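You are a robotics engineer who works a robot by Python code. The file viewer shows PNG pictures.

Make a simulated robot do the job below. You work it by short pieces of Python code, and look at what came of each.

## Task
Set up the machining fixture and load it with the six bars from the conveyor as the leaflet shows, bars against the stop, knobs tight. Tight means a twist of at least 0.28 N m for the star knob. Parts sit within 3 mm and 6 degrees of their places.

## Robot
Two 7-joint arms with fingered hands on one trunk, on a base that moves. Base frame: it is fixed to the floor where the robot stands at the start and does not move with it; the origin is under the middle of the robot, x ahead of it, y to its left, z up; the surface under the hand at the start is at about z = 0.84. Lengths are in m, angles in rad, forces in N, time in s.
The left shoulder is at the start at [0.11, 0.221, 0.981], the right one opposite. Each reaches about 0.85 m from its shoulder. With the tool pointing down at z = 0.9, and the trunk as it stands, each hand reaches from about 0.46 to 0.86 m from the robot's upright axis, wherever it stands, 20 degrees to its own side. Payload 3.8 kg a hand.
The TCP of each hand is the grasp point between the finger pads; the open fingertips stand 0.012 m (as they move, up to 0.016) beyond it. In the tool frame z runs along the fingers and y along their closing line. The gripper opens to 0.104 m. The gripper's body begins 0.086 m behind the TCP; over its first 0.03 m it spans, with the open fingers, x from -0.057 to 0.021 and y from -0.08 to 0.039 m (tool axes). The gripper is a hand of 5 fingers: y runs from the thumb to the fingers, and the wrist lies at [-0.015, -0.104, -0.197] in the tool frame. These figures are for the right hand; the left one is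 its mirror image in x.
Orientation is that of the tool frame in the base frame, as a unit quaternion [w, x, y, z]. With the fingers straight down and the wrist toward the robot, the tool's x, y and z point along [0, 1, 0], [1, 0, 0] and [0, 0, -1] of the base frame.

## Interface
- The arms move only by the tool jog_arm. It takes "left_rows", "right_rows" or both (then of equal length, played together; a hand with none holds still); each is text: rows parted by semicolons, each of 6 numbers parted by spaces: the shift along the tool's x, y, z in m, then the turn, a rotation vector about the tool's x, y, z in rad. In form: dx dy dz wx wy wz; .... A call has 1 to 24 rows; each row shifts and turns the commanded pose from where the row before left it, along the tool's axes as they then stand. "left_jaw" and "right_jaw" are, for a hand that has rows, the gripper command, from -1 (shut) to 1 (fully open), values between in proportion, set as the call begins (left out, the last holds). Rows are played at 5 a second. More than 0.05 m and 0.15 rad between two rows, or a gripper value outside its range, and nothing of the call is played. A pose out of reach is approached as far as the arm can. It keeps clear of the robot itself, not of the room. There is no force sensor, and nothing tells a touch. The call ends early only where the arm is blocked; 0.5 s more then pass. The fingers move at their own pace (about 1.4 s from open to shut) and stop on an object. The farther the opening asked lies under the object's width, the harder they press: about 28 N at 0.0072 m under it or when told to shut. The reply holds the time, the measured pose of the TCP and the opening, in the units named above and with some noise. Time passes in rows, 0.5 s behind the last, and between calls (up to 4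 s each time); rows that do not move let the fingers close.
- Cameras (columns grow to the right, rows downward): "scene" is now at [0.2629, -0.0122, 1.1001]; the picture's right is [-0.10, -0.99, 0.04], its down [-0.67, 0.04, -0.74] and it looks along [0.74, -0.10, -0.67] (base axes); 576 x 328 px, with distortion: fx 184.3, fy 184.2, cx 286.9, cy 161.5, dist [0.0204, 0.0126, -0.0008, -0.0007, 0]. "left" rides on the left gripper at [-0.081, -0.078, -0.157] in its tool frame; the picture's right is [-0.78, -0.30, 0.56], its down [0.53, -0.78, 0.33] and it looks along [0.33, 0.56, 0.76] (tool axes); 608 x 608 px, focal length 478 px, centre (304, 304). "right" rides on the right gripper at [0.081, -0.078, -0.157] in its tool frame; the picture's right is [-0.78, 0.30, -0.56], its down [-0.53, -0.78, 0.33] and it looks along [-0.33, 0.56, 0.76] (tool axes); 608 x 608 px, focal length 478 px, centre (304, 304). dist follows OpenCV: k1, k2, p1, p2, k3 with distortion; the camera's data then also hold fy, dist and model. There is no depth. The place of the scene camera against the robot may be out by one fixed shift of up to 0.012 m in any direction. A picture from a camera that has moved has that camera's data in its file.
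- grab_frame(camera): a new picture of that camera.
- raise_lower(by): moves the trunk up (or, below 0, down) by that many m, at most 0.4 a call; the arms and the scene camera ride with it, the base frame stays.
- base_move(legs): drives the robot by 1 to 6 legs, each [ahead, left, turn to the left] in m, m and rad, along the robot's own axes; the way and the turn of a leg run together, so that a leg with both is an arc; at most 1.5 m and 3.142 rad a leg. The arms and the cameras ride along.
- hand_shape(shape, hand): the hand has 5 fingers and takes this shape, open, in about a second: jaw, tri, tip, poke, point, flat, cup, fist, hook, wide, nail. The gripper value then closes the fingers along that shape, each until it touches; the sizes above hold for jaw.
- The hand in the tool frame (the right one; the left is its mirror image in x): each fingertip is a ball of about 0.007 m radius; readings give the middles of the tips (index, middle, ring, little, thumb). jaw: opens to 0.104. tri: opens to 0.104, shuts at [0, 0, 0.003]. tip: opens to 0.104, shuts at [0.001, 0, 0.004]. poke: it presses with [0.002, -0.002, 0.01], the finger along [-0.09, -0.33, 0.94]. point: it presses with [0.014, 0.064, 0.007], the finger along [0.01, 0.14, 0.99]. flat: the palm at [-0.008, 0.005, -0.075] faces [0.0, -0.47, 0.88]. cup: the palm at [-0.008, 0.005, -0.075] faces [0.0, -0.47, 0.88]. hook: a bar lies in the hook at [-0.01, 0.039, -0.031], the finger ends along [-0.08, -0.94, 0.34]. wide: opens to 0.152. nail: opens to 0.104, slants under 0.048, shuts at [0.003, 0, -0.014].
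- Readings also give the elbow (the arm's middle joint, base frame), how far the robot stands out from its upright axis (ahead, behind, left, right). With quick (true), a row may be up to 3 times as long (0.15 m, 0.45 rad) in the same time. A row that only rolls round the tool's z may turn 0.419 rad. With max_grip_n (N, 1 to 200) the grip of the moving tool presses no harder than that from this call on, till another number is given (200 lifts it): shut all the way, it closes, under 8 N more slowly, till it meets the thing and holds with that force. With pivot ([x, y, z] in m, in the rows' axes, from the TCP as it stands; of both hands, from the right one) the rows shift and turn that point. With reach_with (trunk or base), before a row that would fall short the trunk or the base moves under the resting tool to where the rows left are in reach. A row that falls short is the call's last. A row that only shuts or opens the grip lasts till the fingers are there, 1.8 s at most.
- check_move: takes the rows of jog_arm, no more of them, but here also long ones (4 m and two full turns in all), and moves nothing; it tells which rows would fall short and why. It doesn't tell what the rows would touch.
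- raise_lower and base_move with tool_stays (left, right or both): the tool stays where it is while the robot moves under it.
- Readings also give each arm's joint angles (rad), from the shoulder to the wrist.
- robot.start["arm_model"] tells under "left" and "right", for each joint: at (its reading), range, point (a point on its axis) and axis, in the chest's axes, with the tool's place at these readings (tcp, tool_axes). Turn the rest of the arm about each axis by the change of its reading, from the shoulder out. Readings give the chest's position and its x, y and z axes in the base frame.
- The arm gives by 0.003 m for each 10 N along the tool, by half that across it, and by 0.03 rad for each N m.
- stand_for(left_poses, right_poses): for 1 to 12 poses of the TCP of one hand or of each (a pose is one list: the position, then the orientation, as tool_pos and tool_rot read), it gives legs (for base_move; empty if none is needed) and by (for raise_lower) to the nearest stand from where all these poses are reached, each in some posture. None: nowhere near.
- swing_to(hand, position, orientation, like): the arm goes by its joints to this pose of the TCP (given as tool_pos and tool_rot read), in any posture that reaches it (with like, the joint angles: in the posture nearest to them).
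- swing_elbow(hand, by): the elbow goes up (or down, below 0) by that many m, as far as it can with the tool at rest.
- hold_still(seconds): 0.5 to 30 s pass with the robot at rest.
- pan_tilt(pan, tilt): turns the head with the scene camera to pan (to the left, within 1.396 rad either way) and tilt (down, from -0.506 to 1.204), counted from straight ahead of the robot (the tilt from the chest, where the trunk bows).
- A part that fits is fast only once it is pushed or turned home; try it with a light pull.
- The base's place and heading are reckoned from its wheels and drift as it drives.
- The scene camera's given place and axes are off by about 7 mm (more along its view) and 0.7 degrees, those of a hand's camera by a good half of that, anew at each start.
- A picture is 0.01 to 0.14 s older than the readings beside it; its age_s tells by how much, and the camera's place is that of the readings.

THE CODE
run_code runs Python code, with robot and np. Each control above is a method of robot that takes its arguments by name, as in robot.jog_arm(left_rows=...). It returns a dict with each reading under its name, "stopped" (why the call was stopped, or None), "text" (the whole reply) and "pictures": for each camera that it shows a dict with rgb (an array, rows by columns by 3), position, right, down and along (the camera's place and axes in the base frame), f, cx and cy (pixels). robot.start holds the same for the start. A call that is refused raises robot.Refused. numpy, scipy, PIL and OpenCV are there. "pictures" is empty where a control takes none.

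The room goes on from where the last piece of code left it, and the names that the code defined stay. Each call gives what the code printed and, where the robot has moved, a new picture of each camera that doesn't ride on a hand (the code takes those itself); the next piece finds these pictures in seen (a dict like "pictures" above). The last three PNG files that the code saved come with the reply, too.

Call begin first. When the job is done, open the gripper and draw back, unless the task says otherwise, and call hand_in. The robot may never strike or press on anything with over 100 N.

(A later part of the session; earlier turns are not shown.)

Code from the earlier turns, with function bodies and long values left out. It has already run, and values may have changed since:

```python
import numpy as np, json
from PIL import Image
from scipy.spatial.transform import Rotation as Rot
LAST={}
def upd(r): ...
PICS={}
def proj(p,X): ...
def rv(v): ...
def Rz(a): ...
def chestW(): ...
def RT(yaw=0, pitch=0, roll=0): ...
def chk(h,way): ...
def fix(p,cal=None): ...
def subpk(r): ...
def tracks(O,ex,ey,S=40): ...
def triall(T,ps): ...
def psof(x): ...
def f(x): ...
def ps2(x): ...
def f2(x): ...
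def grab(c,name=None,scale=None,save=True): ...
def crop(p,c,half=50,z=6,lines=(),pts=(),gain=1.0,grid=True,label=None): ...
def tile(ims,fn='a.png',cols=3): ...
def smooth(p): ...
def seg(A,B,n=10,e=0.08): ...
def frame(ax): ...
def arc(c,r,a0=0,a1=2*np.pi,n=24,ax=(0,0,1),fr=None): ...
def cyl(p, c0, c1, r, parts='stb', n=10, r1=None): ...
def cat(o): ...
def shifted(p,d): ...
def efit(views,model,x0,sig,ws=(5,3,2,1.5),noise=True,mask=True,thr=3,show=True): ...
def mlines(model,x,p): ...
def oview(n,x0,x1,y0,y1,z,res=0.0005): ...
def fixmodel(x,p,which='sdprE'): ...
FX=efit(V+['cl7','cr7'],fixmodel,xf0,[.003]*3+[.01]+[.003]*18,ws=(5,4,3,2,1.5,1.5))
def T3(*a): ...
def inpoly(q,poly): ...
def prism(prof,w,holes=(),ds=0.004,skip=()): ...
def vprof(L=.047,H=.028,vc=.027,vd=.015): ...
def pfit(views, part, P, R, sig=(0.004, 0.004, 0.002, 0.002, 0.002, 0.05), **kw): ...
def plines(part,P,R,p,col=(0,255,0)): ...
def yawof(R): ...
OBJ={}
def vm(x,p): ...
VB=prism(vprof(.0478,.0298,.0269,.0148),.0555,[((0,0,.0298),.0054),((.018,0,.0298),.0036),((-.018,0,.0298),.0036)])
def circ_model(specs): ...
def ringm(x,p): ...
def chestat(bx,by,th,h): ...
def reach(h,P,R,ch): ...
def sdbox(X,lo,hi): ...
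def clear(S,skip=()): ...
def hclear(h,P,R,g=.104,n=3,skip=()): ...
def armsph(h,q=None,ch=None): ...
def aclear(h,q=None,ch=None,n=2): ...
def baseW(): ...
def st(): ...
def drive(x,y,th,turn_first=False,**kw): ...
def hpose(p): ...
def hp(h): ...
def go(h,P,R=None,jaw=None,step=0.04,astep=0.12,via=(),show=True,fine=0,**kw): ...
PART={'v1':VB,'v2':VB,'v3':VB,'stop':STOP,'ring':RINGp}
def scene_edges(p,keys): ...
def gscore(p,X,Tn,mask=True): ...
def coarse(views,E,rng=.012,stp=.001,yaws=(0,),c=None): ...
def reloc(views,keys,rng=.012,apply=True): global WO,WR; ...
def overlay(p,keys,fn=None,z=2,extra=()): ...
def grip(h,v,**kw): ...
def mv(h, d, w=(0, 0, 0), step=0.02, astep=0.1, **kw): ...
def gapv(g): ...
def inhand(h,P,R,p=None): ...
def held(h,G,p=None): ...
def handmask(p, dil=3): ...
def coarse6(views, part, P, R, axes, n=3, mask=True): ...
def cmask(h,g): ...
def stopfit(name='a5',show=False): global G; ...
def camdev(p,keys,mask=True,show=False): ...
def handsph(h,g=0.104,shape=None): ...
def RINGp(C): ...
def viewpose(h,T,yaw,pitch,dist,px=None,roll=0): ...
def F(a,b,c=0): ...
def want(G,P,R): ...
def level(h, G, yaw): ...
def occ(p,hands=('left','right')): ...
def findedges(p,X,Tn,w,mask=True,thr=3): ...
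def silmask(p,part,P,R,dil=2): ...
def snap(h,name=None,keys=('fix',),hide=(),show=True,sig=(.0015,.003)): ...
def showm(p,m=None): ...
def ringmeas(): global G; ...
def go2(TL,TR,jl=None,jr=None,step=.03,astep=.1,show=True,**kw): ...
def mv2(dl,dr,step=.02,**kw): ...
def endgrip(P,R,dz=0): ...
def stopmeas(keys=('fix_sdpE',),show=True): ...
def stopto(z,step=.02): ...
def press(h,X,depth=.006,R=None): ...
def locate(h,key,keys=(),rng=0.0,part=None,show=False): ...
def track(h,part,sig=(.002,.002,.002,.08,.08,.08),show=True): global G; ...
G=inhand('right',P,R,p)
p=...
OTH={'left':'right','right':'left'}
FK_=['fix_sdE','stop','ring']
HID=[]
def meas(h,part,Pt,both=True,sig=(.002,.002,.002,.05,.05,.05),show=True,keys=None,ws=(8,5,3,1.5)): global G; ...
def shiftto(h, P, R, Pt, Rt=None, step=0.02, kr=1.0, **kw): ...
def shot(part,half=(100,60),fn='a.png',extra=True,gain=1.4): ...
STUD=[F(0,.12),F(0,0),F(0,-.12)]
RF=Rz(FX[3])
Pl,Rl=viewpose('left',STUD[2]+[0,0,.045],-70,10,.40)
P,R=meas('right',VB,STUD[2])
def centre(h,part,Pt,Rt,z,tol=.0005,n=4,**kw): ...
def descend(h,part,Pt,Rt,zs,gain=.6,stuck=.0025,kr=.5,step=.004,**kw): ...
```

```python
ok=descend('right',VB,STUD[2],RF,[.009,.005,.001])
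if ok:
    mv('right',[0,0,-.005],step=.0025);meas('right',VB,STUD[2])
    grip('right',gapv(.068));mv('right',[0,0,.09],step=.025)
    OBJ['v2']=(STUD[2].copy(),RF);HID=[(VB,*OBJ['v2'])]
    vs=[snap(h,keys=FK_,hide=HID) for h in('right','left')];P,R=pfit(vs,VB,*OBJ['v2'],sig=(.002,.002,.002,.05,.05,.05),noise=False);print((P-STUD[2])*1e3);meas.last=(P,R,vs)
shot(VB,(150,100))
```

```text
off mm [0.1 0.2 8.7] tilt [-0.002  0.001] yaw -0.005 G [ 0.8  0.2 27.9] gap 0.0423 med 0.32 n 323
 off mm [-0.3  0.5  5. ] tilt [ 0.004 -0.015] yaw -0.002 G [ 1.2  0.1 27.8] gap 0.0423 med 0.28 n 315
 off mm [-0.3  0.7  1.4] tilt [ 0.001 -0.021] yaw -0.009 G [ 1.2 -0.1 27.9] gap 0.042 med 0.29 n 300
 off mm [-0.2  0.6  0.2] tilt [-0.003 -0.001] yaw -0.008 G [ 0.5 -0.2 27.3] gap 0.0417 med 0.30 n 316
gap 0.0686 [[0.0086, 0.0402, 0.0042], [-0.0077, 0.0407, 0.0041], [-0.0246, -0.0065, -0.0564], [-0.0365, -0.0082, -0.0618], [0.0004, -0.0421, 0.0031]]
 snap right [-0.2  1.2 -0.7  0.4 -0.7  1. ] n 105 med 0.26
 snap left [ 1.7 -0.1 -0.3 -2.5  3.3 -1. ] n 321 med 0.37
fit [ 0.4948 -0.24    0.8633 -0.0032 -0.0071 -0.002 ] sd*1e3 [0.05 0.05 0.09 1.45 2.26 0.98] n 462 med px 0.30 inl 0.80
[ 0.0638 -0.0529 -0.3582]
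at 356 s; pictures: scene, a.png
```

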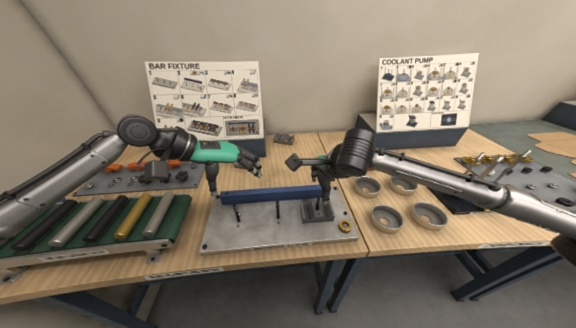

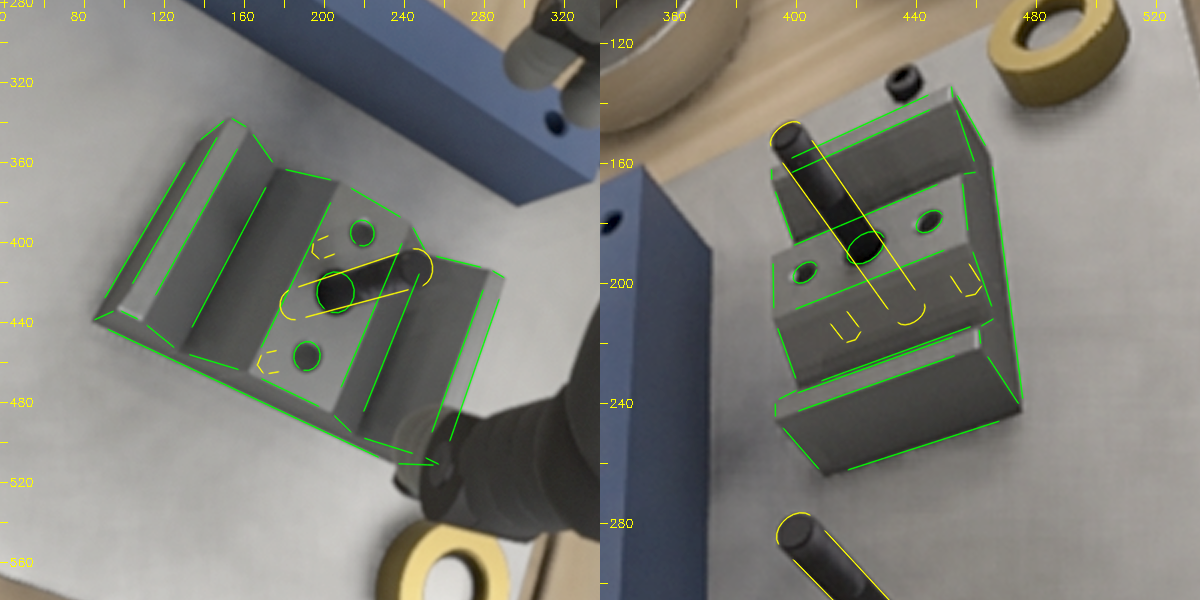

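```python
def rel(P,R=None):
    b=baseW();return np.r_[b[:2],0]+Rz(b[2])@np.array(P,float),(None if R is None else Rz(b[2])@R)
def parkleft():
    P,R=rel([.53,.16,chestW()[0][2]+.10],RT(0,.1));go('left',P,R,via=[(hp('left')[0]+[0,0,.05],hp('left')[1])])
parkleft();go('right',*rel([.5,-.33,1.15],RT(.4)))
drive(.17,.03,.3,turn_first=True);upd(robot.raise_lower(by=-0.06));st()
P,R=OBJ['v3']
for ro in(.4,.55,.7):
    Rg=RT(yawof(R),0,ro);Pg=np.r_[P[:2],.863]-Rg@[0,0,.004];q=reach('right',Pg,Rg,chestW());print(ro,[hclear('right',Pg+[0,0,dz],Rg,.07) for dz in(0,.04,.08)],q,aclear('right',q) if q is not None else None)
P,R=OBJ['v1']
for ro in(.3,.45,.6):
    Rg=RT(yawof(R)+np.pi/2,0,-ro);Pg=np.r_[P[:2],.862]-Rg@[0,0,.004];q=reach('right',Pg,Rg,chestW());print(ro,[hclear('right',Pg+[0,0,dz],Rg,.104) for dz in(0,.04,.08)],q,aclear('right',q) if q is not None else None)
```

```text
left at [0.5597 0.0579 1.3177] err [ 1.4 -0.6  0.4] [0.12 0.36 0.17] gap 0.0972 q [1.782, 0.614, -0.88, 1.606, 1.075, -1.868, 0.745] [('lwall', 270), ('conv', 277)]
right at [ 0.5252 -0.4292  1.1494] err [ 1.6  1.9 -0.6] [-0.02  0.32  0.51] gap 0.0684 q [1.325, 1.264, -0.787, 1.787, 1.529, -1.412, 0.07] [('table', 337), ('plate', 407)]
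left [0.6244 0.3505 1.2582] z [ 0.0949  0.0325 -0.995 ] gap 0.0972 q [1.77, 0.538, -0.696, 1.649, 0.965, -2.012, 0.71] elb [0.3548 0.4637 1.1818] [('lwall', 76), ('conv', 182)] [('lwall', 195), ('leaf', 291)]
right [ 0.7506 -0.1227  1.0901] z [-0.0044 -0.001  -1.    ] gap 0.0684 q [1.073, 1.182, -0.379, 1.854, 1.431, -1.555, 0.08] elb [ 0.4791 -0.3816  1.0955] [('stud3', 135), ('stop', 149)] [('leaf', 109), ('stand', 142)]
base [0.173  0.032  0.3204] chest [0.18   0.0344 1.1531] pitch 0.140 trunk [-0.224, 0.232] out [0.602, 0.359, 0.433, 0.562] t 368.8
0.4 [[('table', 8), ('leaf', 16), ('back', 24)], [('leaf', 23), ('back', 24), ('table', 48)], [('back', 24), ('leaf', 36), ('stand', 70)]] [ 1.0109  0.8512 -0.6562  1.0846  0.8394 -0.9223  0.8821] [('stud3', 39), ('stop', 60)]
0.55 [[('table', 7), ('back', 26), ('leaf', 44)], [('back', 26), ('table', 47), ('leaf', 51)], [('back', 26), ('leaf', 62), ('stand', 70)]] [ 0.9234  0.8822 -0.5839  1.1041  0.9624 -0.8039  0.8591] [('stud3', 39), ('stop', 58)]
0.7 [[('table', 6), ('back', 28), ('stand', 70)], [('back', 28), ('table', 46), ('stand', 70)], [('back', 28), ('stand', 70), ('table', 86)]] [ 0.8411  0.8959 -0.5158  1.1011  1.1158 -0.685   0.7942] [('stud3', 38), ('stop', 57)]
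0.3 [[('stand', 3), ('table', 8), ('leaf', 12)], [('stand', 11), ('leaf', 14), ('table', 48)], [('stand', 13), ('leaf', 17), ('table', 88)]] [ 0.9633  0.9811 -0.885   1.7534  1.1668 -0.9637 -0.4341] [('stud3', 60), ('stop', 76)]
0.45 [[('table', 7), ('stand', 12), ('leaf', 22)], [('stand', 14), ('leaf', 23), ('table', 47)], [('stand', 14), ('leaf', 18), ('table', 87)]] [ 0.9584  1.0266 -0.9483  1.856   0.9676 -0.8876 -0.326 ] [('stud3', 71), ('stop', 85)]
0.6 [[('table', 6), ('stand', 14), ('stop', 17)], [('stand', 14), ('leaf', 32), ('table', 46)], [('stand', 14), ('leaf', 18), ('table', 86)]] [ 0.9525  1.0576 -1.014   1.9394  0.7296 -0.8394 -0.199 ] [('stud3', 70), ('stop', 90)]
at 369 s; pictures: scene
```

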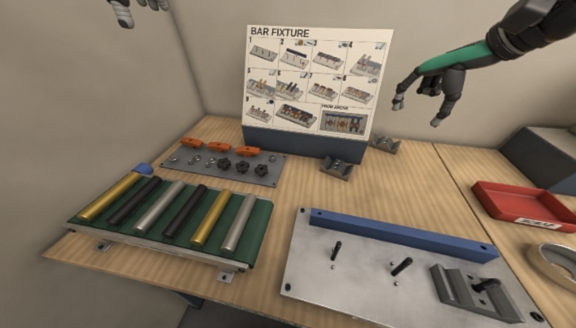

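```python
upd(robot.raise_lower(by=0.03));upd(robot.swing_elbow(hand='right',by=0.08))
P,R=OBJ['v1'];Rg=RT(yawof(R)+np.pi/2,0,-.45);Pg=np.r_[P[:2],.862]-Rg@[0,0,.004]
go('right',[.72,-.10,1.04],RT(.8,0,-.2),jaw=1);r1=snap('right','r1',keys=())
go('right',Pg+[-.01,0,.07],Rg);r2=snap('right','r2',keys=())
reloc([r1,r2],['v1','stop','fix_E'],rng=.01);st()
tile([overlay(n,['fix_E','stop','v1','v3'],z=1) for n in('r1','r2')])
```

```text
right at [ 0.7176 -0.0985  1.04  ] err [-2.4  1.5  0. ] [ 0.08 -0.02  0.14] gap 0.0963 q [1.436, 1.435, -1.122, 2.133, 1.339, -1.164, 0.182] [('stud3', 219), ('plate', 241)]
right at [ 0.7792 -0.0056  0.9349] err [ 3.1 -3.1 -0.7] [-0.03  0.12 -0.02] gap 0.0963 q [1.318, 1.126, -1.306, 1.899, 1.101, -0.841, -0.236] [('stud3', 146), ('stop', 164)]
fit [ 0.0002  0.0079 -0.0003  0.0087] sd*1e3 [0.41 0.41 0.32 1.26] n 488 med px 0.24 inl 0.82
left [0.6282 0.344  1.2872] z [ 0.0916  0.0334 -0.9952] gap 0.0972 q [1.735, 0.513, -0.684, 1.611, 0.93, -2.007, 0.681] elb [0.3555 0.4533 1.2135] [('lwall', 85), ('conv', 208)] [('lwall', 202), ('leaf', 302)]
right [ 0.7789 -0.0137  0.9339] z [ 0.415  -0.1339 -0.8999] gap 0.0963 q [1.318, 1.126, -1.306, 1.899, 1.101, -0.841, -0.236] elb [ 0.4947 -0.3635  1.1281] [('stud3', 149), ('stop', 167)] [('stand', 22), ('leaf', 27)]
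base [0.1731 0.0294 0.3117] chest [0.1724 0.0312 1.1796] pitch 0.111 trunk [-0.254, 0.202] out [0.618, 0.359, 0.427, 0.544] t 377.5
at 378 s; pictures: scene, a.png
```

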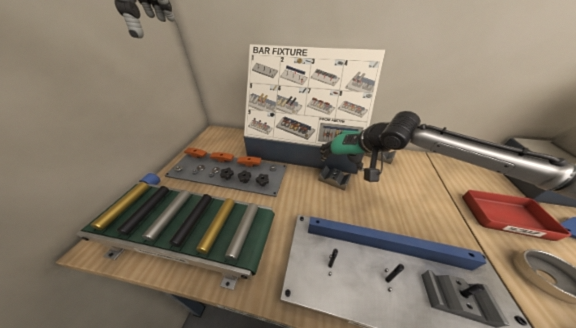

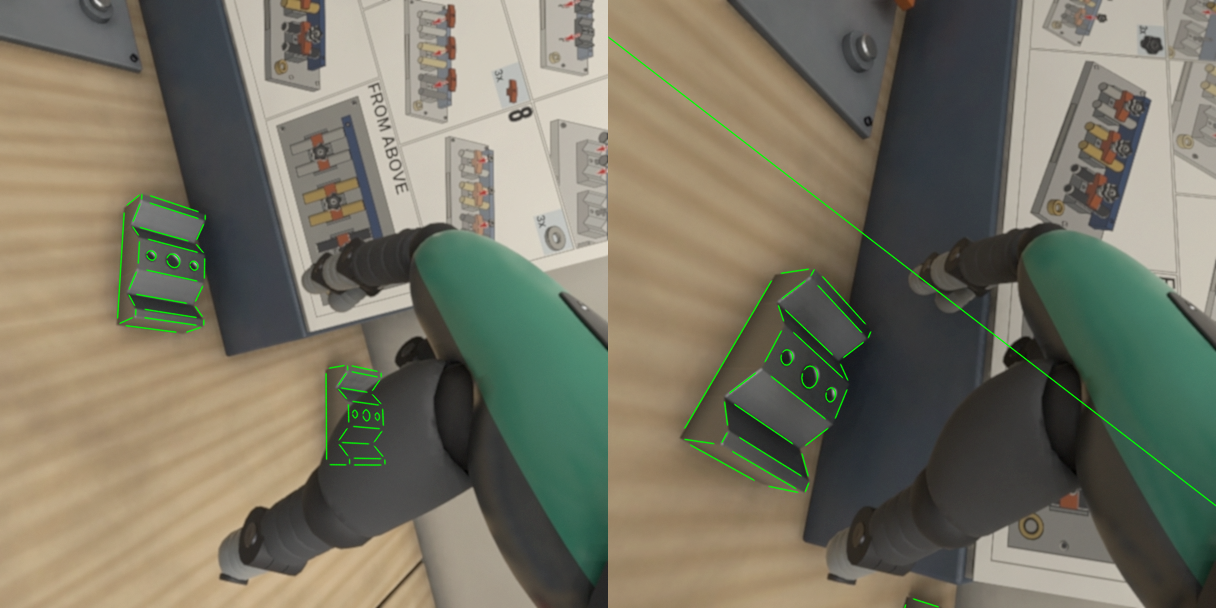

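```python
print(LAST['right_fingertips'],LAST['left_fingertips'],LAST['left_shape'])
mv('right',[-.03,0,.02]);grip('right',1)
upd(robot.hand_shape(shape='jaw',hand='right'));grip('right',1)
upd(robot.hand_shape(shape='wide',hand='right'));grip('right',.5);grip('right',.35)
```

```text
[[0.0095, 0.0573, 0.003], [-0.0081, 0.0588, 0.0032], [-0.0246, -0.0065, -0.0564], [-0.0365, -0.0082, -0.0618], [-0.0004, -0.0593, 0.0019]] [[-0.006, 0.0567, 0.0037], [0.0107, 0.0581, 0.0041], [0.0266, 0.0603, 0.0006], [0.0434, 0.0558, -0.0188], [0.0004, -0.0599, 0.0011]] jaw
gap 0.0963 [[0.0095, 0.0573, 0.003], [-0.0081, 0.0588, 0.0032], [-0.0246, -0.0065, -0.0564], [-0.0365, -0.0082, -0.0618], [-0.0004, -0.0593, 0.0019]]
gap 0.0963 [[0.0062, 0.0576, 0.0024], [-0.0104, 0.0595, 0.003], [-0.0279, 0.0585, 0.0004], [-0.0435, 0.0573, -0.0193], [-0.0004, -0.0593, 0.0019]]
gap 0.1144 [[0.006, 0.0622, -0.0003], [-0.0116, 0.0627, 0.0016], [-0.0265, 0.0655, -0.0018], [-0.0443, 0.0613, -0.022], [0.0002, -0.0661, -0.002]]
gap 0.0976 [[0.0053, 0.0575, 0.003], [-0.0111, 0.0576, 0.0039], [-0.027, 0.0589, 0.0001], [-0.0431, 0.0561, -0.0193], [0.0003, -0.0569, 0.0019]]
at 387 s; pictures: scene
```

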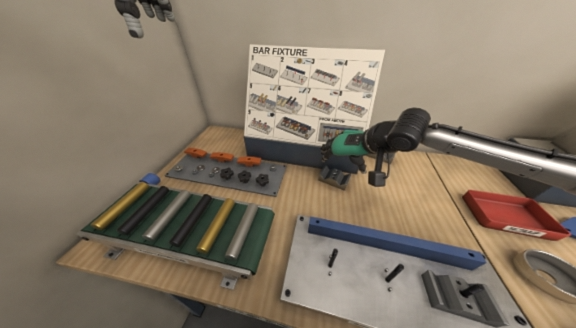

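```python
upd(robot.hand_shape(shape='tri',hand='right'));grip('right',1)
def approach(h,key,Rfun,off,dzs,part=None,tip=(0,0,.004),fine=True):
    P,R=OBJ[key]
    for dz in dzs:
        Rg=Rfun(R);go(h,P+R@np.array(off,float)-Rg@np.array(tip)+[0,0,dz],Rg,step=.03 if dz>.025 else .01,show=False)
        P,R,p=locate(h,key,part=part);OBJ[key]=(np.r_[P[:2],OBJ[key][0][2]],R)
        e=inhand(h,P+R@np.array(off,float)+[0,0,dz],R,p)[0]-tip;print('  err in hand mm',np.round(e*1e3,1))
        if fine and np.abs(e[:2]).max()>.0012:
            mv(h,(hpose(p)[1]@e)*[1,1,0]);P,R,p=locate(h,key,part=part);e=inhand(h,P+R@np.array(off,float)+[0,0,dz],R,p)[0]-tip;print('  err in hand mm',np.round(e*1e3,1))
        P,R=np.r_[P[:2],OBJ[key][0][2]],R
    return P,R,p
Rl_=lambda R:RT(yawof(R)+np.pi/2,0,-.42)
P,R,p=approach('right','v1',Rl_,[0,0,.019],[.05,.024],tip=(0,-.0005,.004))
mv('right',[0,0,-.024],step=.008);P,R,p=locate('right','v1');print(inhand('right',P+[0,0,.019],R,p)[0],LAST['right_fingertips'])
Image.fromarray(crop(p,(304,304),304,1,plines(VB,P,R,p),grid=False)).save('a.png')
```

```text
gap 0.0964 [[0.0076, 0.0578, 0.0035], [-0.0095, 0.0591, 0.0041], [-0.0256, -0.0069, -0.0552], [-0.0358, -0.0081, -0.0613], [0.0007, -0.0589, 0.0027]]
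 located v1 [ 0.7866 -0.0039  0.8421] moved [-1.2 -0.8 -0.5] yaw -0.300 med 0.19 n 228
  err in hand mm [ 0.8 -0.3  1.7]
 located v1 [ 0.7873 -0.0043  0.8415] moved [ 0.7 -0.4 -1.2] yaw -0.299 med 0.18 n 202
  err in hand mm [-0.5 -0.1  1. ]
 located v1 [ 0.7862 -0.0029  0.8423] moved [-1.2  1.4 -0.3] yaw -0.300 med 0.13 n 135
[ 0.0004 -0.0011  0.0043] [[0.0076, 0.0578, 0.0035], [-0.0095, 0.0591, 0.0041], [-0.0256, -0.0069, -0.0552], [-0.0358, -0.0081, -0.0613], [0.0007, -0.0589, 0.0027]]
at 395 s; pictures: scene, a.png
```

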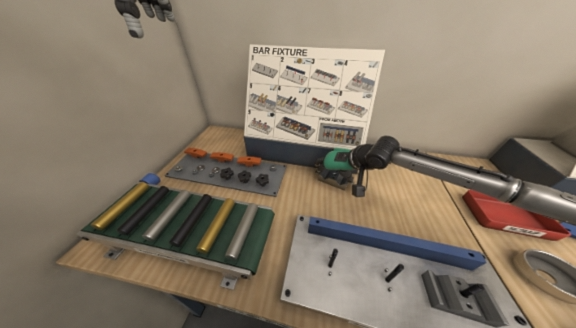

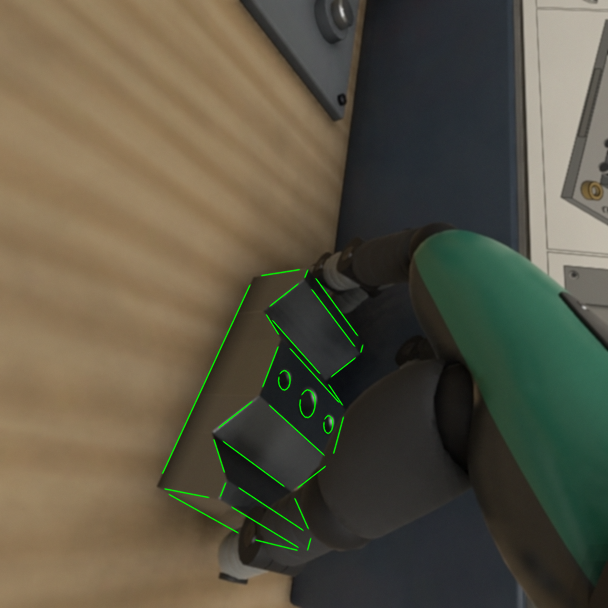

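```python
G=inhand('right',P,R,p);grip('right',-1);mv('right',[0,0,.010],step=.005);P,R,p=track('right',VB)
T=np.array([.725,-.09,.8427]);Rt=Rz(-.1)
if P[2]>.848:
    a_,A=want(G,T,Rt);print(hclear('right',a_,A,.1))
    shiftto('right',P,R,T+[0,0,.01],Rt,step=.02);P,R,p=track('right',VB)
    shiftto('right',P,R,T+[0,0,-.001],Rt,step=.004);P,R,p=track('right',VB)
    grip('right',1);mv('right',[0,0,.05],step=.015);OBJ['v1']=(np.r_[P[:2],.8427],Rz(yawof(R)));P,R,p=locate('right','v1');OBJ['v1']=(P,R)
Image.fromarray(crop(p,(304,304),304,1,plines(VB,P,R,p),grid=False)).save('a.png')
```

```text
gap 0.0892 [[0.0077, 0.0538, 0.0039], [-0.0094, 0.054, 0.0036], [-0.0251, -0.0073, -0.0565], [-0.0359, -0.0084, -0.0628], [0.0003, -0.0537, 0.0034]]
 G [10.9  0.4 21.5] tilt [ 0.031 -0.011] yaw -0.305 z 0.8479 gap 0.0895 med 0.24 n 137
at 399 s; pictures: scene, a.png
```

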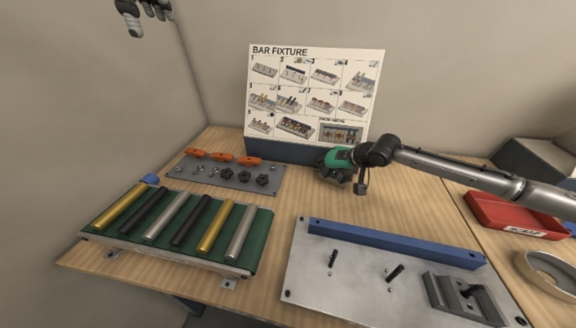

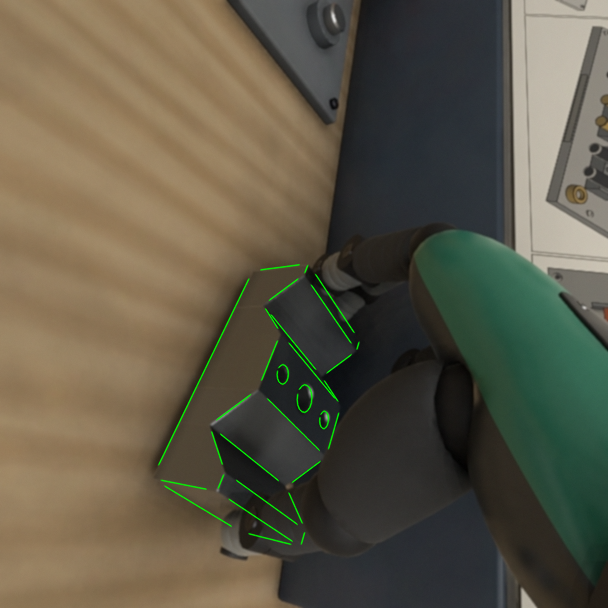

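```python
mv('right',[-.005,0,.008],step=.005);P,R,p=track('right',VB)
a_,A=want(G,T,Rt);print(hclear('right',a_,A,.1))
shiftto('right',P,R,T+[0,0,.012],Rt,step=.02);P,R,p=track('right',VB)
shiftto('right',P,R,T+[0,0,-.003],Rt,step=.004);P,R,p=track('right',VB)
grip('right',1);mv('right',[0,0,.05],step=.015);OBJ['v1']=(np.r_[P[:2],.8427],Rz(yawof(R)));P,R,p=locate('right','v1');OBJ['v1']=(P,R)
Image.fromarray(crop(p,(304,304),304,1,plines(VB,P,R,p),grid=False)).save('a.png');st()
```

```text
G [10.3  0.5 22.1] tilt [ 0.024 -0.002] yaw -0.290 z 0.8600 gap 0.0902 med 0.21 n 148
[('table', 9), ('stop', 38), ('stud2', 52)]
 G [11.   0.8 22.8] tilt [ 0.012 -0.014] yaw -0.109 z 0.8527 gap 0.0903 med 0.24 n 168
 G [10.3  1.  23. ] tilt [ 0.007 -0.001] yaw -0.092 z 0.8414 gap 0.0903 med 0.25 n 163
gap 0.0957 [[0.0086, 0.0532, 0.003], [-0.0073, 0.0591, 0.0036], [-0.0255, -0.0072, -0.0549], [-0.0365, -0.0077, -0.0617], [0.0013, -0.0603, 0.0013]]
 located v1 [ 0.7259 -0.088   0.8424] moved [ 0.8  2.2 -0.3] yaw -0.067 med 0.12 n 87
left [0.6284 0.3439 1.2875] z [ 0.0916  0.0334 -0.9952] gap 0.0972 q [1.723, 0.517, -0.686, 1.618, 0.93, -2.004, 0.682] elb [0.3531 0.4537 1.2119] [('lwall', 86), ('conv', 208)] [('lwall', 202), ('leaf', 302)]
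right [ 0.7247 -0.0934  0.9156] z [ 0.4421 -0.0454 -0.8958] gap 0.1 q [1.169, 1.461, -1.278, 2.053, 1.464, -0.639, -0.75] elb [ 0.4202 -0.4268  1.1578] [('stud3', 148), ('stop', 156)] [('table', 57), ('stud2', 82)]
base [0.1731 0.0294 0.3117] chest [0.174  0.0294 1.1821] pitch 0.108 trunk [-0.254, 0.202] out [0.604, 0.359, 0.428, 0.575] t 415.2
at 416 s; pictures: scene, a.png
```

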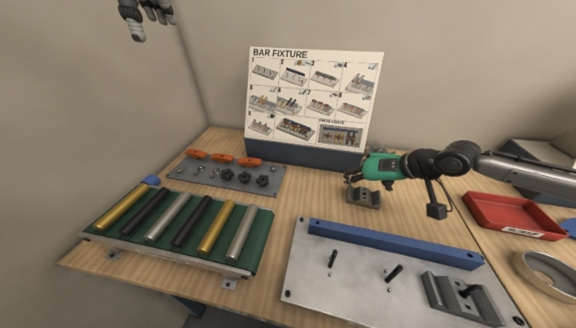

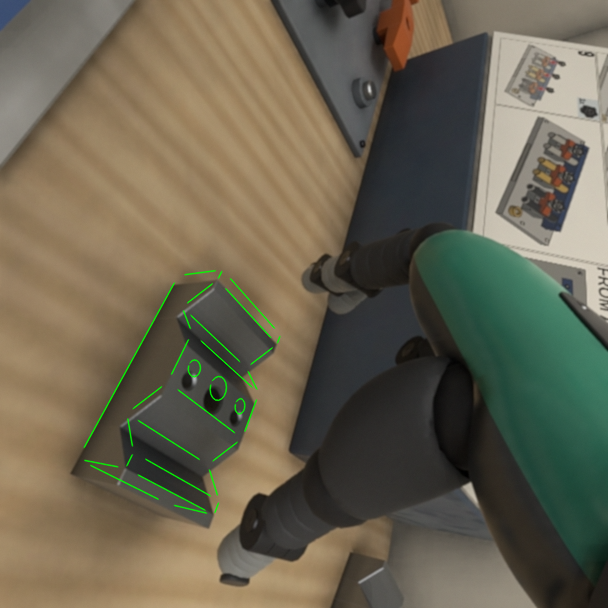

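```python
P,R,p=locate('right','v1',rng=.01);OBJ['v1']=(P,R);im0=crop(p,(304,304),304,1,plines(VB,P,R,p),grid=False)
P,R=OBJ['v3'];R3=lambda R:RT(yawof(R),0,.52);Rg=R3(R);Pg=np.r_[P[:2],.862]-Rg@[0,0,.004]
way=[(np.array([.74,-.15,1.0]),RT(.6,0,0)),(np.array([.80,-.23,.98]),RT(-.2,0,.4)),(Pg+[-.03,-.02,.06],Rg)]
print(chk('right',way+[(Pg,Rg)])[:100],[hclear('right',*w_,.075) for w_ in way])
go('right',*way[-1],via=way[:-1],jaw=gapv(.074));st()
P,R,p=locate('right','v3',rng=.004)
tile([im0,crop(p,(304,304),304,1,plines(VB,P,R,p),grid=False)])
```

```text
located v1 [ 0.7256 -0.094   0.8421] moved [-0.3 -6.  -0.3] yaw -0.065 med 0.19 n 217
every row is in reach
right fingertips at the last pose, as now bent (base frame): [[0.841, -0.521,  [[('stand', 79), ('leaf', 80), ('stop', 142)], [('table', 122), ('leaf', 136), ('stand', 140)], [('back', 54), ('table', 66), ('leaf', 82)]]
right at [ 0.9353 -0.2006  0.9249] err [ 0.8  0.  -0.6] [-0.02 -0.07  0.1 ] gap 0.0732 q [1.25, 1.14, -1.232, 1.257, 1.208, -0.682, 1.059] [('stud3', 151), ('stop', 166)]
left [0.6287 0.344  1.285 ] z [ 0.0916  0.0334 -0.9952] gap 0.0972 q [1.719, 0.517, -0.686, 1.62, 0.93, -2.002, 0.682] elb [0.3545 0.4545 1.2125] [('lwall', 85), ('conv', 209)] [('lwall', 202), ('leaf', 301)]
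right [ 0.9355 -0.2018  0.924 ] z [ 0.1762  0.4624 -0.869 ] gap 0.0732 q [1.25, 1.14, -1.232, 1.257, 1.208, -0.682, 1.059] elb [ 0.4888 -0.3664  1.1274] [('stud3', 151), ('stop', 166)] [('back', 53), ('table', 65)]
base [0.1732 0.0295 0.3117] chest [0.172  0.0305 1.1841] pitch 0.108 trunk [-0.254, 0.202] out [0.708, 0.359, 0.428, 0.541] t 424.2
 located v3 [ 0.9669 -0.1811  0.8424] moved [ 1.6 -2.3 -0.2] yaw -0.370 med 0.30 n 215
at 425 s; pictures: scene, a.png
```

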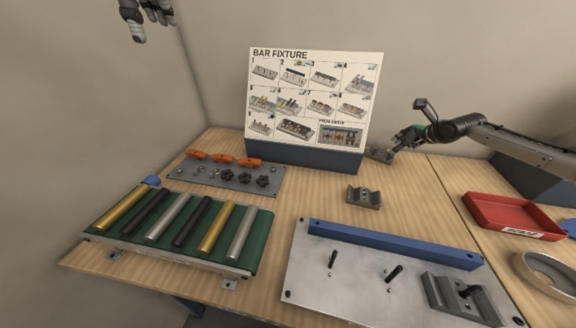

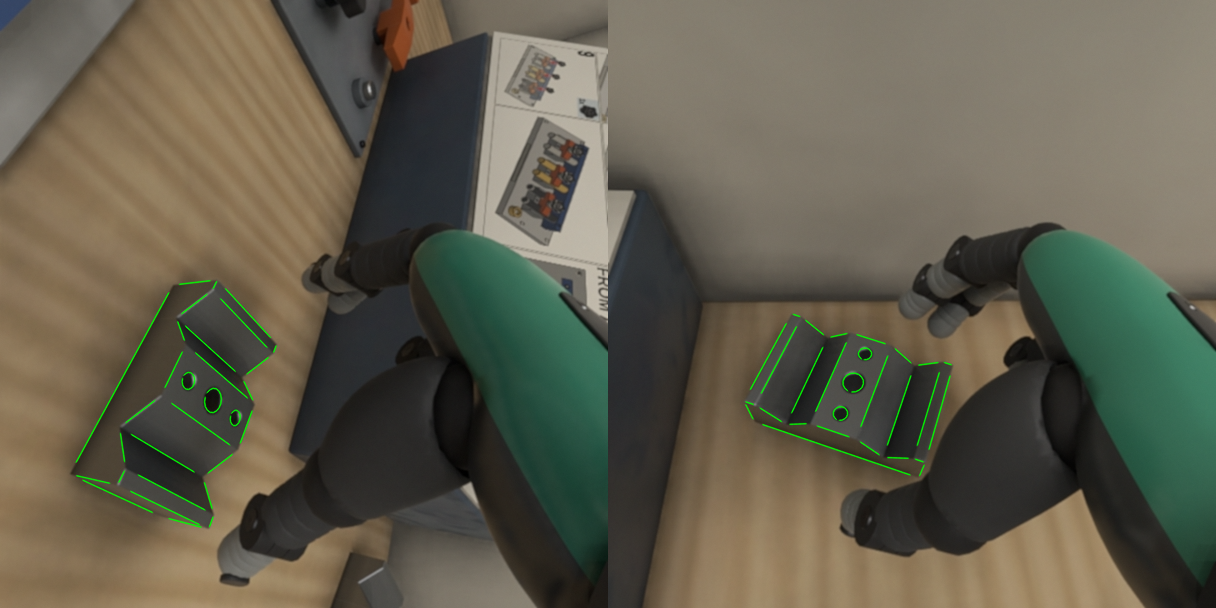

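```python
OBJ['v3']=(P,R)
P,R,p=approach('right','v3',R3,[0,0,.018],[.035,0.0])
G=inhand('right',P,R,p);grip('right',-1);mv('right',[0,0,.02],step=.005)
for i in range(2):P,R,p=track('right',VB);upd(robot.hold_still(seconds=.7))
Image.fromarray(crop(p,(304,304),304,1,plines(VB,P,R,p),grid=False)).save('a.png')
```

```text
located v3 [ 0.9663 -0.1821  0.8422] moved [-0.6 -1.1 -0.3] yaw -0.369 med 0.47 n 138
  err in hand mm [-0.4 -1.  -0.2]
 located v3 [ 0.9659 -0.1812  0.8419] moved [-0.4  0.9 -0.5] yaw -0.370 med 0.38 n 141
  err in hand mm [-0.2  1.5  0.8]
 located v3 [ 0.9657 -0.1813  0.8418] moved [-0.2 -0.1 -0.6] yaw -0.372 med 0.34 n 145
  err in hand mm [-0.  -0.2  1.4]
gap 0.0496 [[0.0093, 0.0313, 0.0034], [-0.0092, 0.0316, 0.0037], [-0.0251, -0.0067, -0.0574], [-0.0357, -0.0081, -0.0638], [0.0005, -0.033, 0.0027]]
 G [-10.4   0.7  22.7] tilt [-0.029  0.019] yaw -0.364 z 0.8616 gap 0.0438 med 0.41 n 134
 G [-10.4   1.5  24.4] tilt [-0.039 -0.002] yaw -0.370 z 0.8600 gap 0.0439 med 0.42 n 132
at 437 s; pictures: scene, a.png
```

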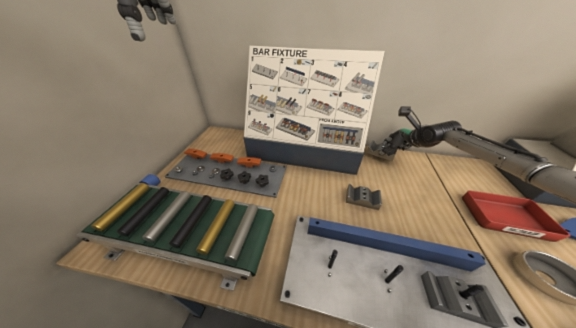

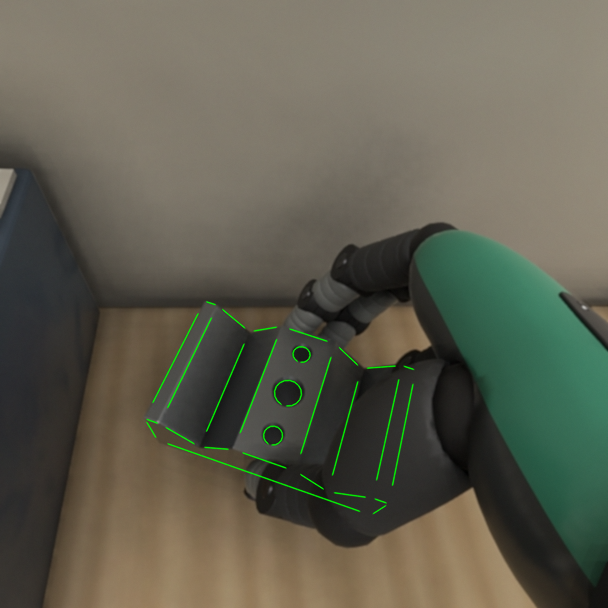

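```python
T=np.array([.725,-.245,.8427]);Rt=Rz(-.15);a_,A=want(G,T,Rt);print(hclear('right',a_,A,.07),chk('right',[(a_,A)])[:60])
shiftto('right',P,R,T+[0,0,.02],Rt,step=.025);P,R,p=track('right',VB)
shiftto('right',P,R,T+[0,0,-.003],Rt,step=.006);P,R,p=track('right',VB)
grip('right',gapv(.074));mv('right',[0,0,.06],step=.02);OBJ['v3']=(np.r_[P[:2],.8427],Rz(yawof(R)));P,R,p=locate('right','v3',rng=.005);OBJ['v3']=(P,R)
go('right',*rel([.5,-.33,1.08],RT(.3)))
drive(.045,-.10,0);upd(robot.raise_lower(by=0.03));st()
```

```text
[('table', 8), ('plate', 63), ('stop', 74)] every row is in reach
right fingertips at the last pose, as 
 G [-10.1   0.2  23.5] tilt [0.025 0.011] yaw -0.172 z 0.8624 gap 0.043 med 0.39 n 139
 G [-10.2   0.1  22.4] tilt [-0.011 -0.006] yaw -0.124 z 0.8418 gap 0.043 med 0.40 n 142
gap 0.0752 [[0.0075, 0.0447, 0.0051], [-0.0089, 0.0439, 0.0044], [-0.0252, -0.0067, -0.0549], [-0.0373, -0.0081, -0.0622], [-0.0003, -0.0457, 0.0034]]
 located v3 [ 0.7246 -0.247   0.843 ] moved [ 0.7 -0.4  0.3] yaw -0.117 med 0.49 n 150
right at [ 0.7509 -0.1309  1.0805] err [0.8 0.4 0.5] [-0.19  0.08 -0.03] gap 0.0752 q [1.326, 1.365, -0.892, 1.901, 1.477, -1.281, 0.211] [('stud3', 212), ('stop', 233)]
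left [0.5751 0.0516 1.3155] z [ 0.0947 -0.0006 -0.9955] gap 0.0972 q [1.663, 0.482, -0.649, 1.595, 0.874, -2.009, 0.648] elb [0.3447 0.2342 1.2372] [('conv', 235), ('lwall', 304)] [('leaf', 360), ('stud1', 364)]
right [ 0.5407 -0.439   1.1086] z [-0.0027 -0.0009 -1.    ] gap 0.0752 q [0.97, 1.225, -0.492, 1.871, 1.354, -1.408, 0.182] elb [ 0.1717 -0.5947  1.1601] [('table', 304), ('plate', 380)] [('stop', 223), ('plate', 244)]
base [ 0.0429 -0.098  -0.0203] chest [ 0.0355 -0.1004  1.2139] pitch 0.079 trunk [-0.285, 0.172] out [0.604, 0.376, 0.419, 0.565] t 455.4
at 456 s; pictures: scene
```

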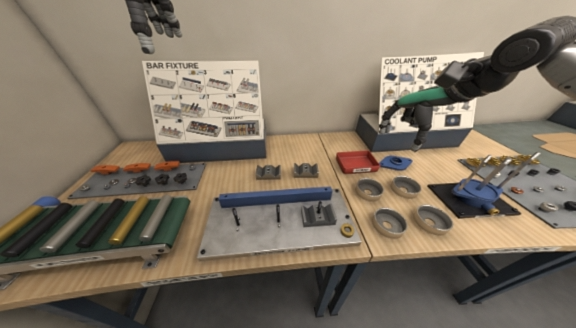

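```python
Pl,Rl=viewpose('left',STUD[1]+[0,0,.045],-65,10,.40);print(Pl,hclear('left',Pl,Rl))
go('left',Pl,Rl,via=[(np.array([.52,.1,1.15]),RT(-.5,.1))]);go('right',[.52,-.30,1.05],RT(.7))
FK_=['fix_sE','stop','ring','v2'];HID=[]
reloc([snap('left',keys=()),snap('right',keys=())],FK_,rng=.01)
ims=[overlay(n,FK_+['v1','v3'],z=1) for n in'lr']
Rw=lambda R:RT(yawof(R))
def pickV(h,key):
    global G
    P,R=OBJ[key];go(h,P+[0,0,.11],Rw(R),jaw=gapv(.074),show=False);OBJ[key]=locate(h,key,rng=.004)[:2]
    P,R,p=approach(h,key,Rw,[0,0,.020],[.04,0.0])
    G=inhand(h,P,R,p);grip(h,-1,max_grip_n=200);mv(h,[0,0,.02],step=.005);P,R,p=track(h,VB);return P,R,p
P,R,p=pickV('right','v3')
tile(ims+[crop(p,(304,304),304,1,plines(VB,P,R,p),grid=False)])
```

```text
[0.4798 0.0975 1.0233] [('conv', 67), ('stud1', 92), ('stop', 124)]
left at [0.4802 0.0964 1.0227] err [ 0.3 -1.1 -0.6] [-0.19 -0.13 -0.08] gap 0.0972 q [0.586, 1.244, -0.424, 2.051, 1.789, -1.075, -0.579] [('lwall', 148), ('conv', 204)]
right at [ 0.5201 -0.2982  1.0496] err [ 0.1  1.8 -0.4] [ 0.03  0.06 -0.03] gap 0.0752 q [0.93, 1.014, -0.609, 2.011, 1.326, -1.356, 0.054] [('table', 245), ('stud3', 295)]
fit [-0.0009 -0.0065  0.0004 -0.0066] sd*1e3 [0.4  0.38 0.3  0.69] n 1107 med px 0.36 inl 0.76
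 located v3 [ 0.7228 -0.2443  0.844 ] moved [-1.9  2.7  1. ] yaw -0.121 med 0.26 n 240
 located v3 [ 0.7242 -0.2437  0.842 ] moved [ 1.5  0.6 -2. ] yaw -0.119 med 0.20 n 207
  err in hand mm [1.8 1.8 1.2]
 located v3 [ 0.7234 -0.2422  0.8419] moved [-0.9  1.4 -2.1] yaw -0.118 med 0.22 n 203
  err in hand mm [ 0.8 -0.1  0.8]
 located v3 [ 0.7238 -0.2427  0.8417] moved [-0.5  1.  -2.3] yaw -0.117 med 0.33 n 174
  err in hand mm [ 1.7 -2.1  1.4]
 located v3 [ 0.7231 -0.2437  0.8424] moved [-0.7 -1.  -1.6] yaw -0.120 med 0.25 n 179
  err in hand mm [ 0.4 -0.1  2.2]
gap 0.0489 [[0.0083, 0.0322, 0.005], [-0.0084, 0.033, 0.0036], [-0.0251, -0.0076, -0.058], [-0.0363, -0.0078, -0.0635], [0.0001, -0.0329, 0.0032]]
 G [ 0.6 -0.5 27.1] tilt [-0.006 -0.023] yaw -0.118 z 0.8608 gap 0.0428 med 0.32 n 154
at 477 s; pictures: scene, a.png
```

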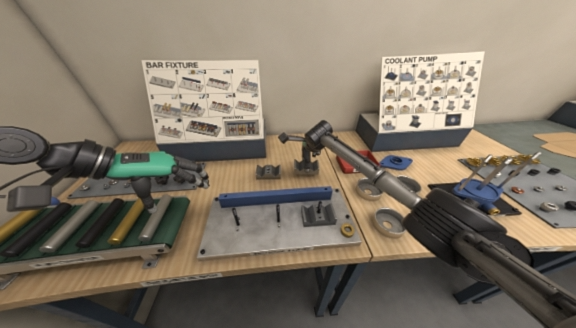

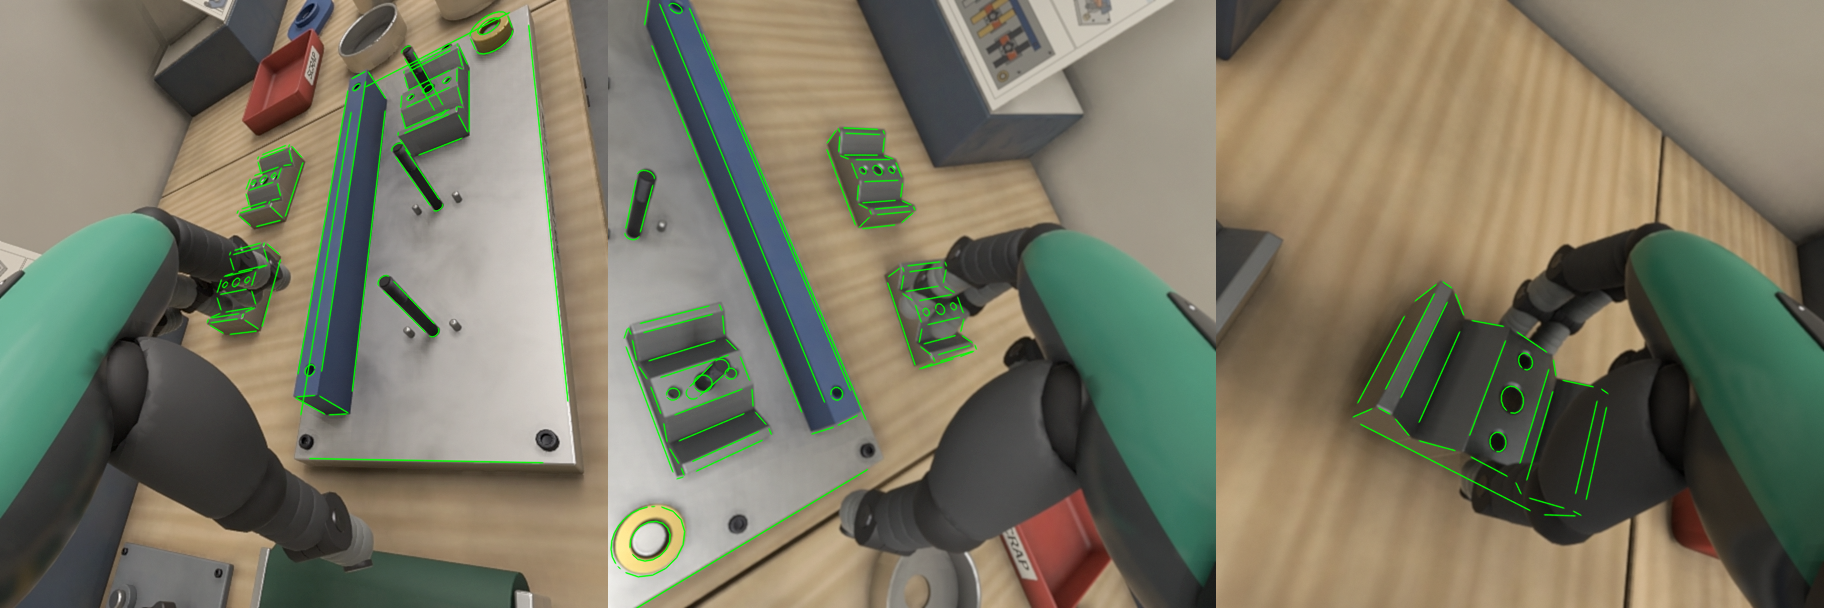

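```python
P0,R0_=OBJ['stop'];vs=[PICS['m%d'%i] for i in range(4)]
E_={id(v['rgb']):cat(prism([(-.18,0),(.18,0),(.18,.042),(-.18,.042)],.022,ds=.005)(R0_.T@(v['position']-P0))) for v in vs}
def sm(x,p):
    X,Tn=E_[id(p['rgb'])];return [((X*[x[2]/.022,x[3]/.36,x[4]/.042])@R0_.T+P0+[x[0],x[1],0],Tn@R0_.T)]
xs=efit(vs,sm,[0,0,.022,.36,.042],.002,noise=False)
STOP=prism([(-xs[3]/2,0),(xs[3]/2,0),(xs[3]/2,xs[4]),(-xs[3]/2,xs[4])],xs[2],[((0,.16,xs[4]),.0045),((0,-.16,xs[4]),.0045)],ds=.005);PART['stop']=STOP
OBJ['stop']=(P0+[xs[0],xs[1],0],R0_)
VP=np.array(vprof(.047,.029,.0269,.0148))
INS={id(STOP):lambda Y:(np.abs(Y[...,0])<.0103)&(np.abs(Y[...,1])<.179)&(Y[...,2]<.0415)&(Y[...,2]>-.001),
     id(VB):lambda Y:(np.abs(Y[...,0])<.027)&inpoly(Y[...,1:],VP)}
def scene_edges(p,keys):
    o=[];own=[]
    for i,k in enumerate(keys):
        if k.startswith('fix'): e=fixmodel(FX,p,k[4:] or 'sdprE')
        else:
            P,R=OBJ[k];e=[(X@R.T+P,Tn@R.T) for X,Tn in PART[k](R.T@(p['position']-P))]
        o+=e;own+=[i]*sum(len(a) for a,b in e)
    X,Tn=cat(o);own=np.array(own);ok=(X-p['position'])@p['along']>.03;X,Tn,own=X[ok],Tn[ok],own[ok]
    ok=np.abs(proj(p,X)-304).max(1)<345;X,Tn,own=X[ok],Tn[ok],own[ok]
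    d=p['position']-X;d/=np.linalg.norm(d,axis=1)[:,None];S=X[:,None]+d[:,None]*(np.arange(60)*.002+.0005)[None,:,None];vis=np.ones(len(X),bool)
    for i,k in enumerate(keys):
        if not k.startswith('fix') and id(PART[k]) in INS:
            P,R=OBJ[k];vis&=~(INS[id(PART[k])]((S-P)@R).any(1)&(own!=i))
    return X[vis],Tn[vis]
FK_=['fix_sdE','stop','ring','v2']
mv('right',[-.02,0,.11],step=.03);P,R=held('right',G)
shiftto('right',P,R,STUD[1]+[0,0,.10],RF,step=.03)
meas('right',VB,STUD[1]);centre('right',VB,STUD[1],RF,.085,tol=.001);centre('right',VB,STUD[1],RF,.079)
shot(VB,(150,100))
```

```text
fit [-0.0001  0.0003  0.0218  0.3595  0.0434] sd*1e3 [0.06 0.06 0.08 0.12 0.09] n 411 med px 0.19 inl 0.98
 off mm [-2.8  1.4 97.2] tilt [-0.014  0.009] yaw 0.003 G [ 0.5  0.5 29.2] gap 0.0423 med 0.27 n 330
 off mm [ 0.1  0.1 85.4] tilt [-0.006  0.01 ] yaw 0.003 G [ 0.5  0.5 29.1] gap 0.0423 med 0.25 n 325
 off mm [ 0.4 -0.3 78.9] tilt [0.004 0.   ] yaw -0.006 G [ 0.5  0.5 29. ] gap 0.0423 med 0.26 n 326
at 488 s; pictures: scene, a.png
```

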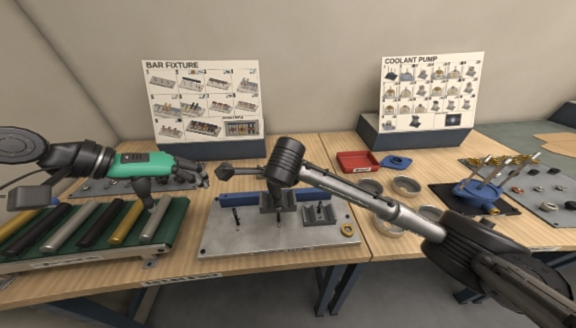

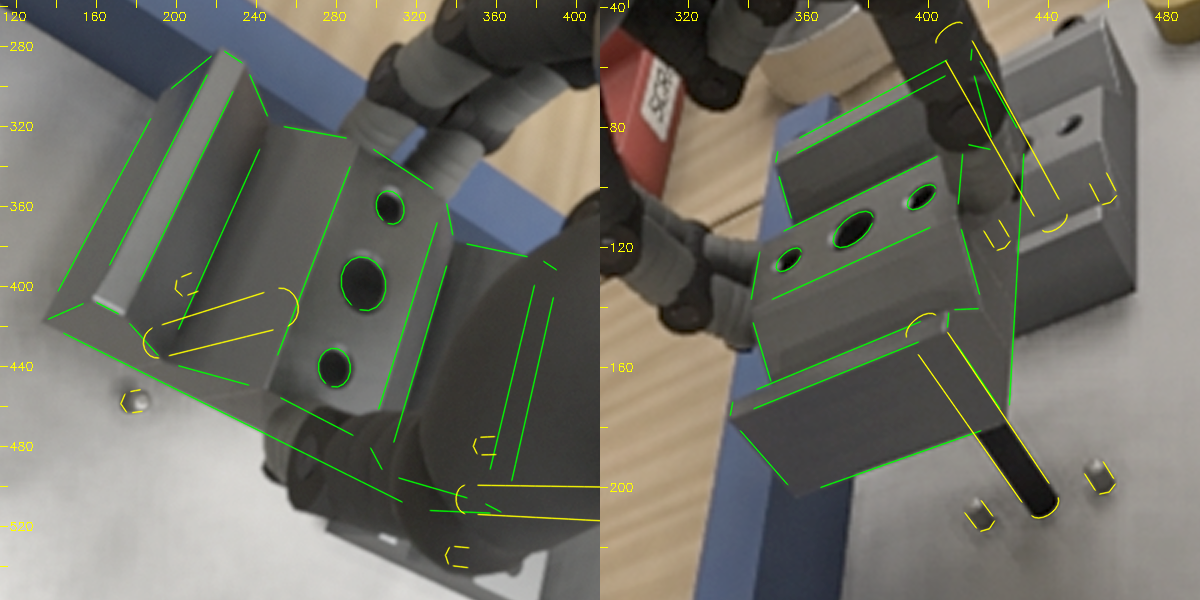

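```python
def seatV(h,key,k):
    ok=descend(h,VB,STUD[k],RF,[.074,.069,.06,.045,.028,.014,.009,.005,.001])
    if not ok:return False
    mv(h,[0,0,-.005],step=.0025);meas(h,VB,STUD[k])
    grip(h,gapv(.068));mv(h,[0,0,.09],step=.025)
    OBJ[key]=(STUD[k].copy(),RF);hd=[(VB,*OBJ[key])]
    vs=[snap(h_,keys=FK_,hide=hd,show=False) for h_ in(h,OTH[h])];P,R=pfit(vs,VB,*OBJ[key],sig=(.002,.002,.002,.05,.05,.05),noise=False);print('seated',(P-STUD[k])*1e3);meas.last=(P,R,vs);FK_.append(key);return True
if seatV('right','v3',1):
    shot(VB,(150,100))
    go('right',[.62,-.12,1.0],RT(0),show=False);P,R,p=pickV('right','v1')
```

```text
off mm [ 0.2  0.6 74. ] tilt [0.003 0.001] yaw -0.013 G [ 0.8  0.4 29. ] gap 0.0423 med 0.27 n 323
 off mm [ 0.2  0.1 70.1] tilt [-0.006  0.003] yaw -0.003 G [ 0.7  0.4 29.1] gap 0.0423 med 0.30 n 322
 off mm [ 0.5  0.6 58.4] tilt [ 0.002 -0.001] yaw -0.003 G [ 0.6  0.2 29.4] gap 0.0422 med 0.27 n 323
 off mm [ 0.2 -0.4 46. ] tilt [ 0.    -0.001] yaw 0.014 G [ 0.3  0.3 29.7] gap 0.042 med 0.35 n 325
 off mm [ 0.3  0.  26.7] tilt [ 0.005 -0.008] yaw -0.012 G [ 0.5  0.3 30.2] gap 0.0419 med 0.27 n 302
 off mm [-0.8 -0.1 14.3] tilt [ 0.005 -0.002] yaw -0.006 G [ 0.8  0.2 29.9] gap 0.0419 med 0.26 n 294
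 off mm [-0.3 -0.3  9. ] tilt [-0.004  0.   ] yaw 0.005 G [ 0.3  0.2 29.9] gap 0.0419 med 0.34 n 321
 off mm [0.1 0.4 5.6] tilt [ 0.001 -0.007] yaw 0.005 G [ 0.5  0.2 30.1] gap 0.0419 med 0.33 n 310
 off mm [0.1 0.3 1.6] tilt [-0.003 -0.001] yaw -0.007 G [ 0.3  0.2 30.6] gap 0.0418 med 0.30 n 305
 off mm [0.1 0.3 0.2] tilt [-0.011 -0.001] yaw -0.007 G [ 0.5 -0.1 29.8] gap 0.0418 med 0.30 n 301
gap 0.0721 [[0.0095, 0.042, 0.0041], [-0.0084, 0.0422, 0.0043], [-0.0252, -0.0067, -0.0546], [-0.0355, -0.0096, -0.0625], [-0.0003, -0.043, 0.0032]]
fit [ 0.4952 -0.1197  0.8639 -0.0013 -0.0092 -0.0045] sd*1e3 [0.05 0.06 0.09 1.55 2.09 0.96] n 451 med px 0.29 inl 0.81
seated [0.1885 0.1953 0.2919]
 located v1 [ 0.7278 -0.0939  0.8429] moved [2.2 0.  0.8] yaw -0.066 med 0.26 n 231
 located v1 [ 0.7263 -0.0938  0.8418] moved [-1.5  0.1 -1.1] yaw -0.066 med 0.19 n 193
  err in hand mm [-0.5 -1.   0.8]
 located v1 [ 0.7283 -0.0935  0.8427] moved [ 2.   0.3 -0.2] yaw -0.065 med 0.44 n 140
  err in hand mm [-0.7 -1.5  1.1]
 located v1 [ 0.7265 -0.0931  0.8431] moved [-1.8  0.4  0.1] yaw -0.065 med 0.28 n 160
  err in hand mm [0.1 0.1 1.8]
gap 0.0465 [[0.0076, 0.0317, 0.0044], [-0.007, 0.032, 0.0046], [-0.0254, -0.0072, -0.0591], [-0.0352, -0.0087, -0.0667], [0.0005, -0.0328, 0.003]]
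 G [ 0.4 -0.5 26.1] tilt [-0.008 -0.023] yaw -0.065 z 0.8613 gap 0.0428 med 0.31 n 149
at 532 s; pictures: scene, a.png
```

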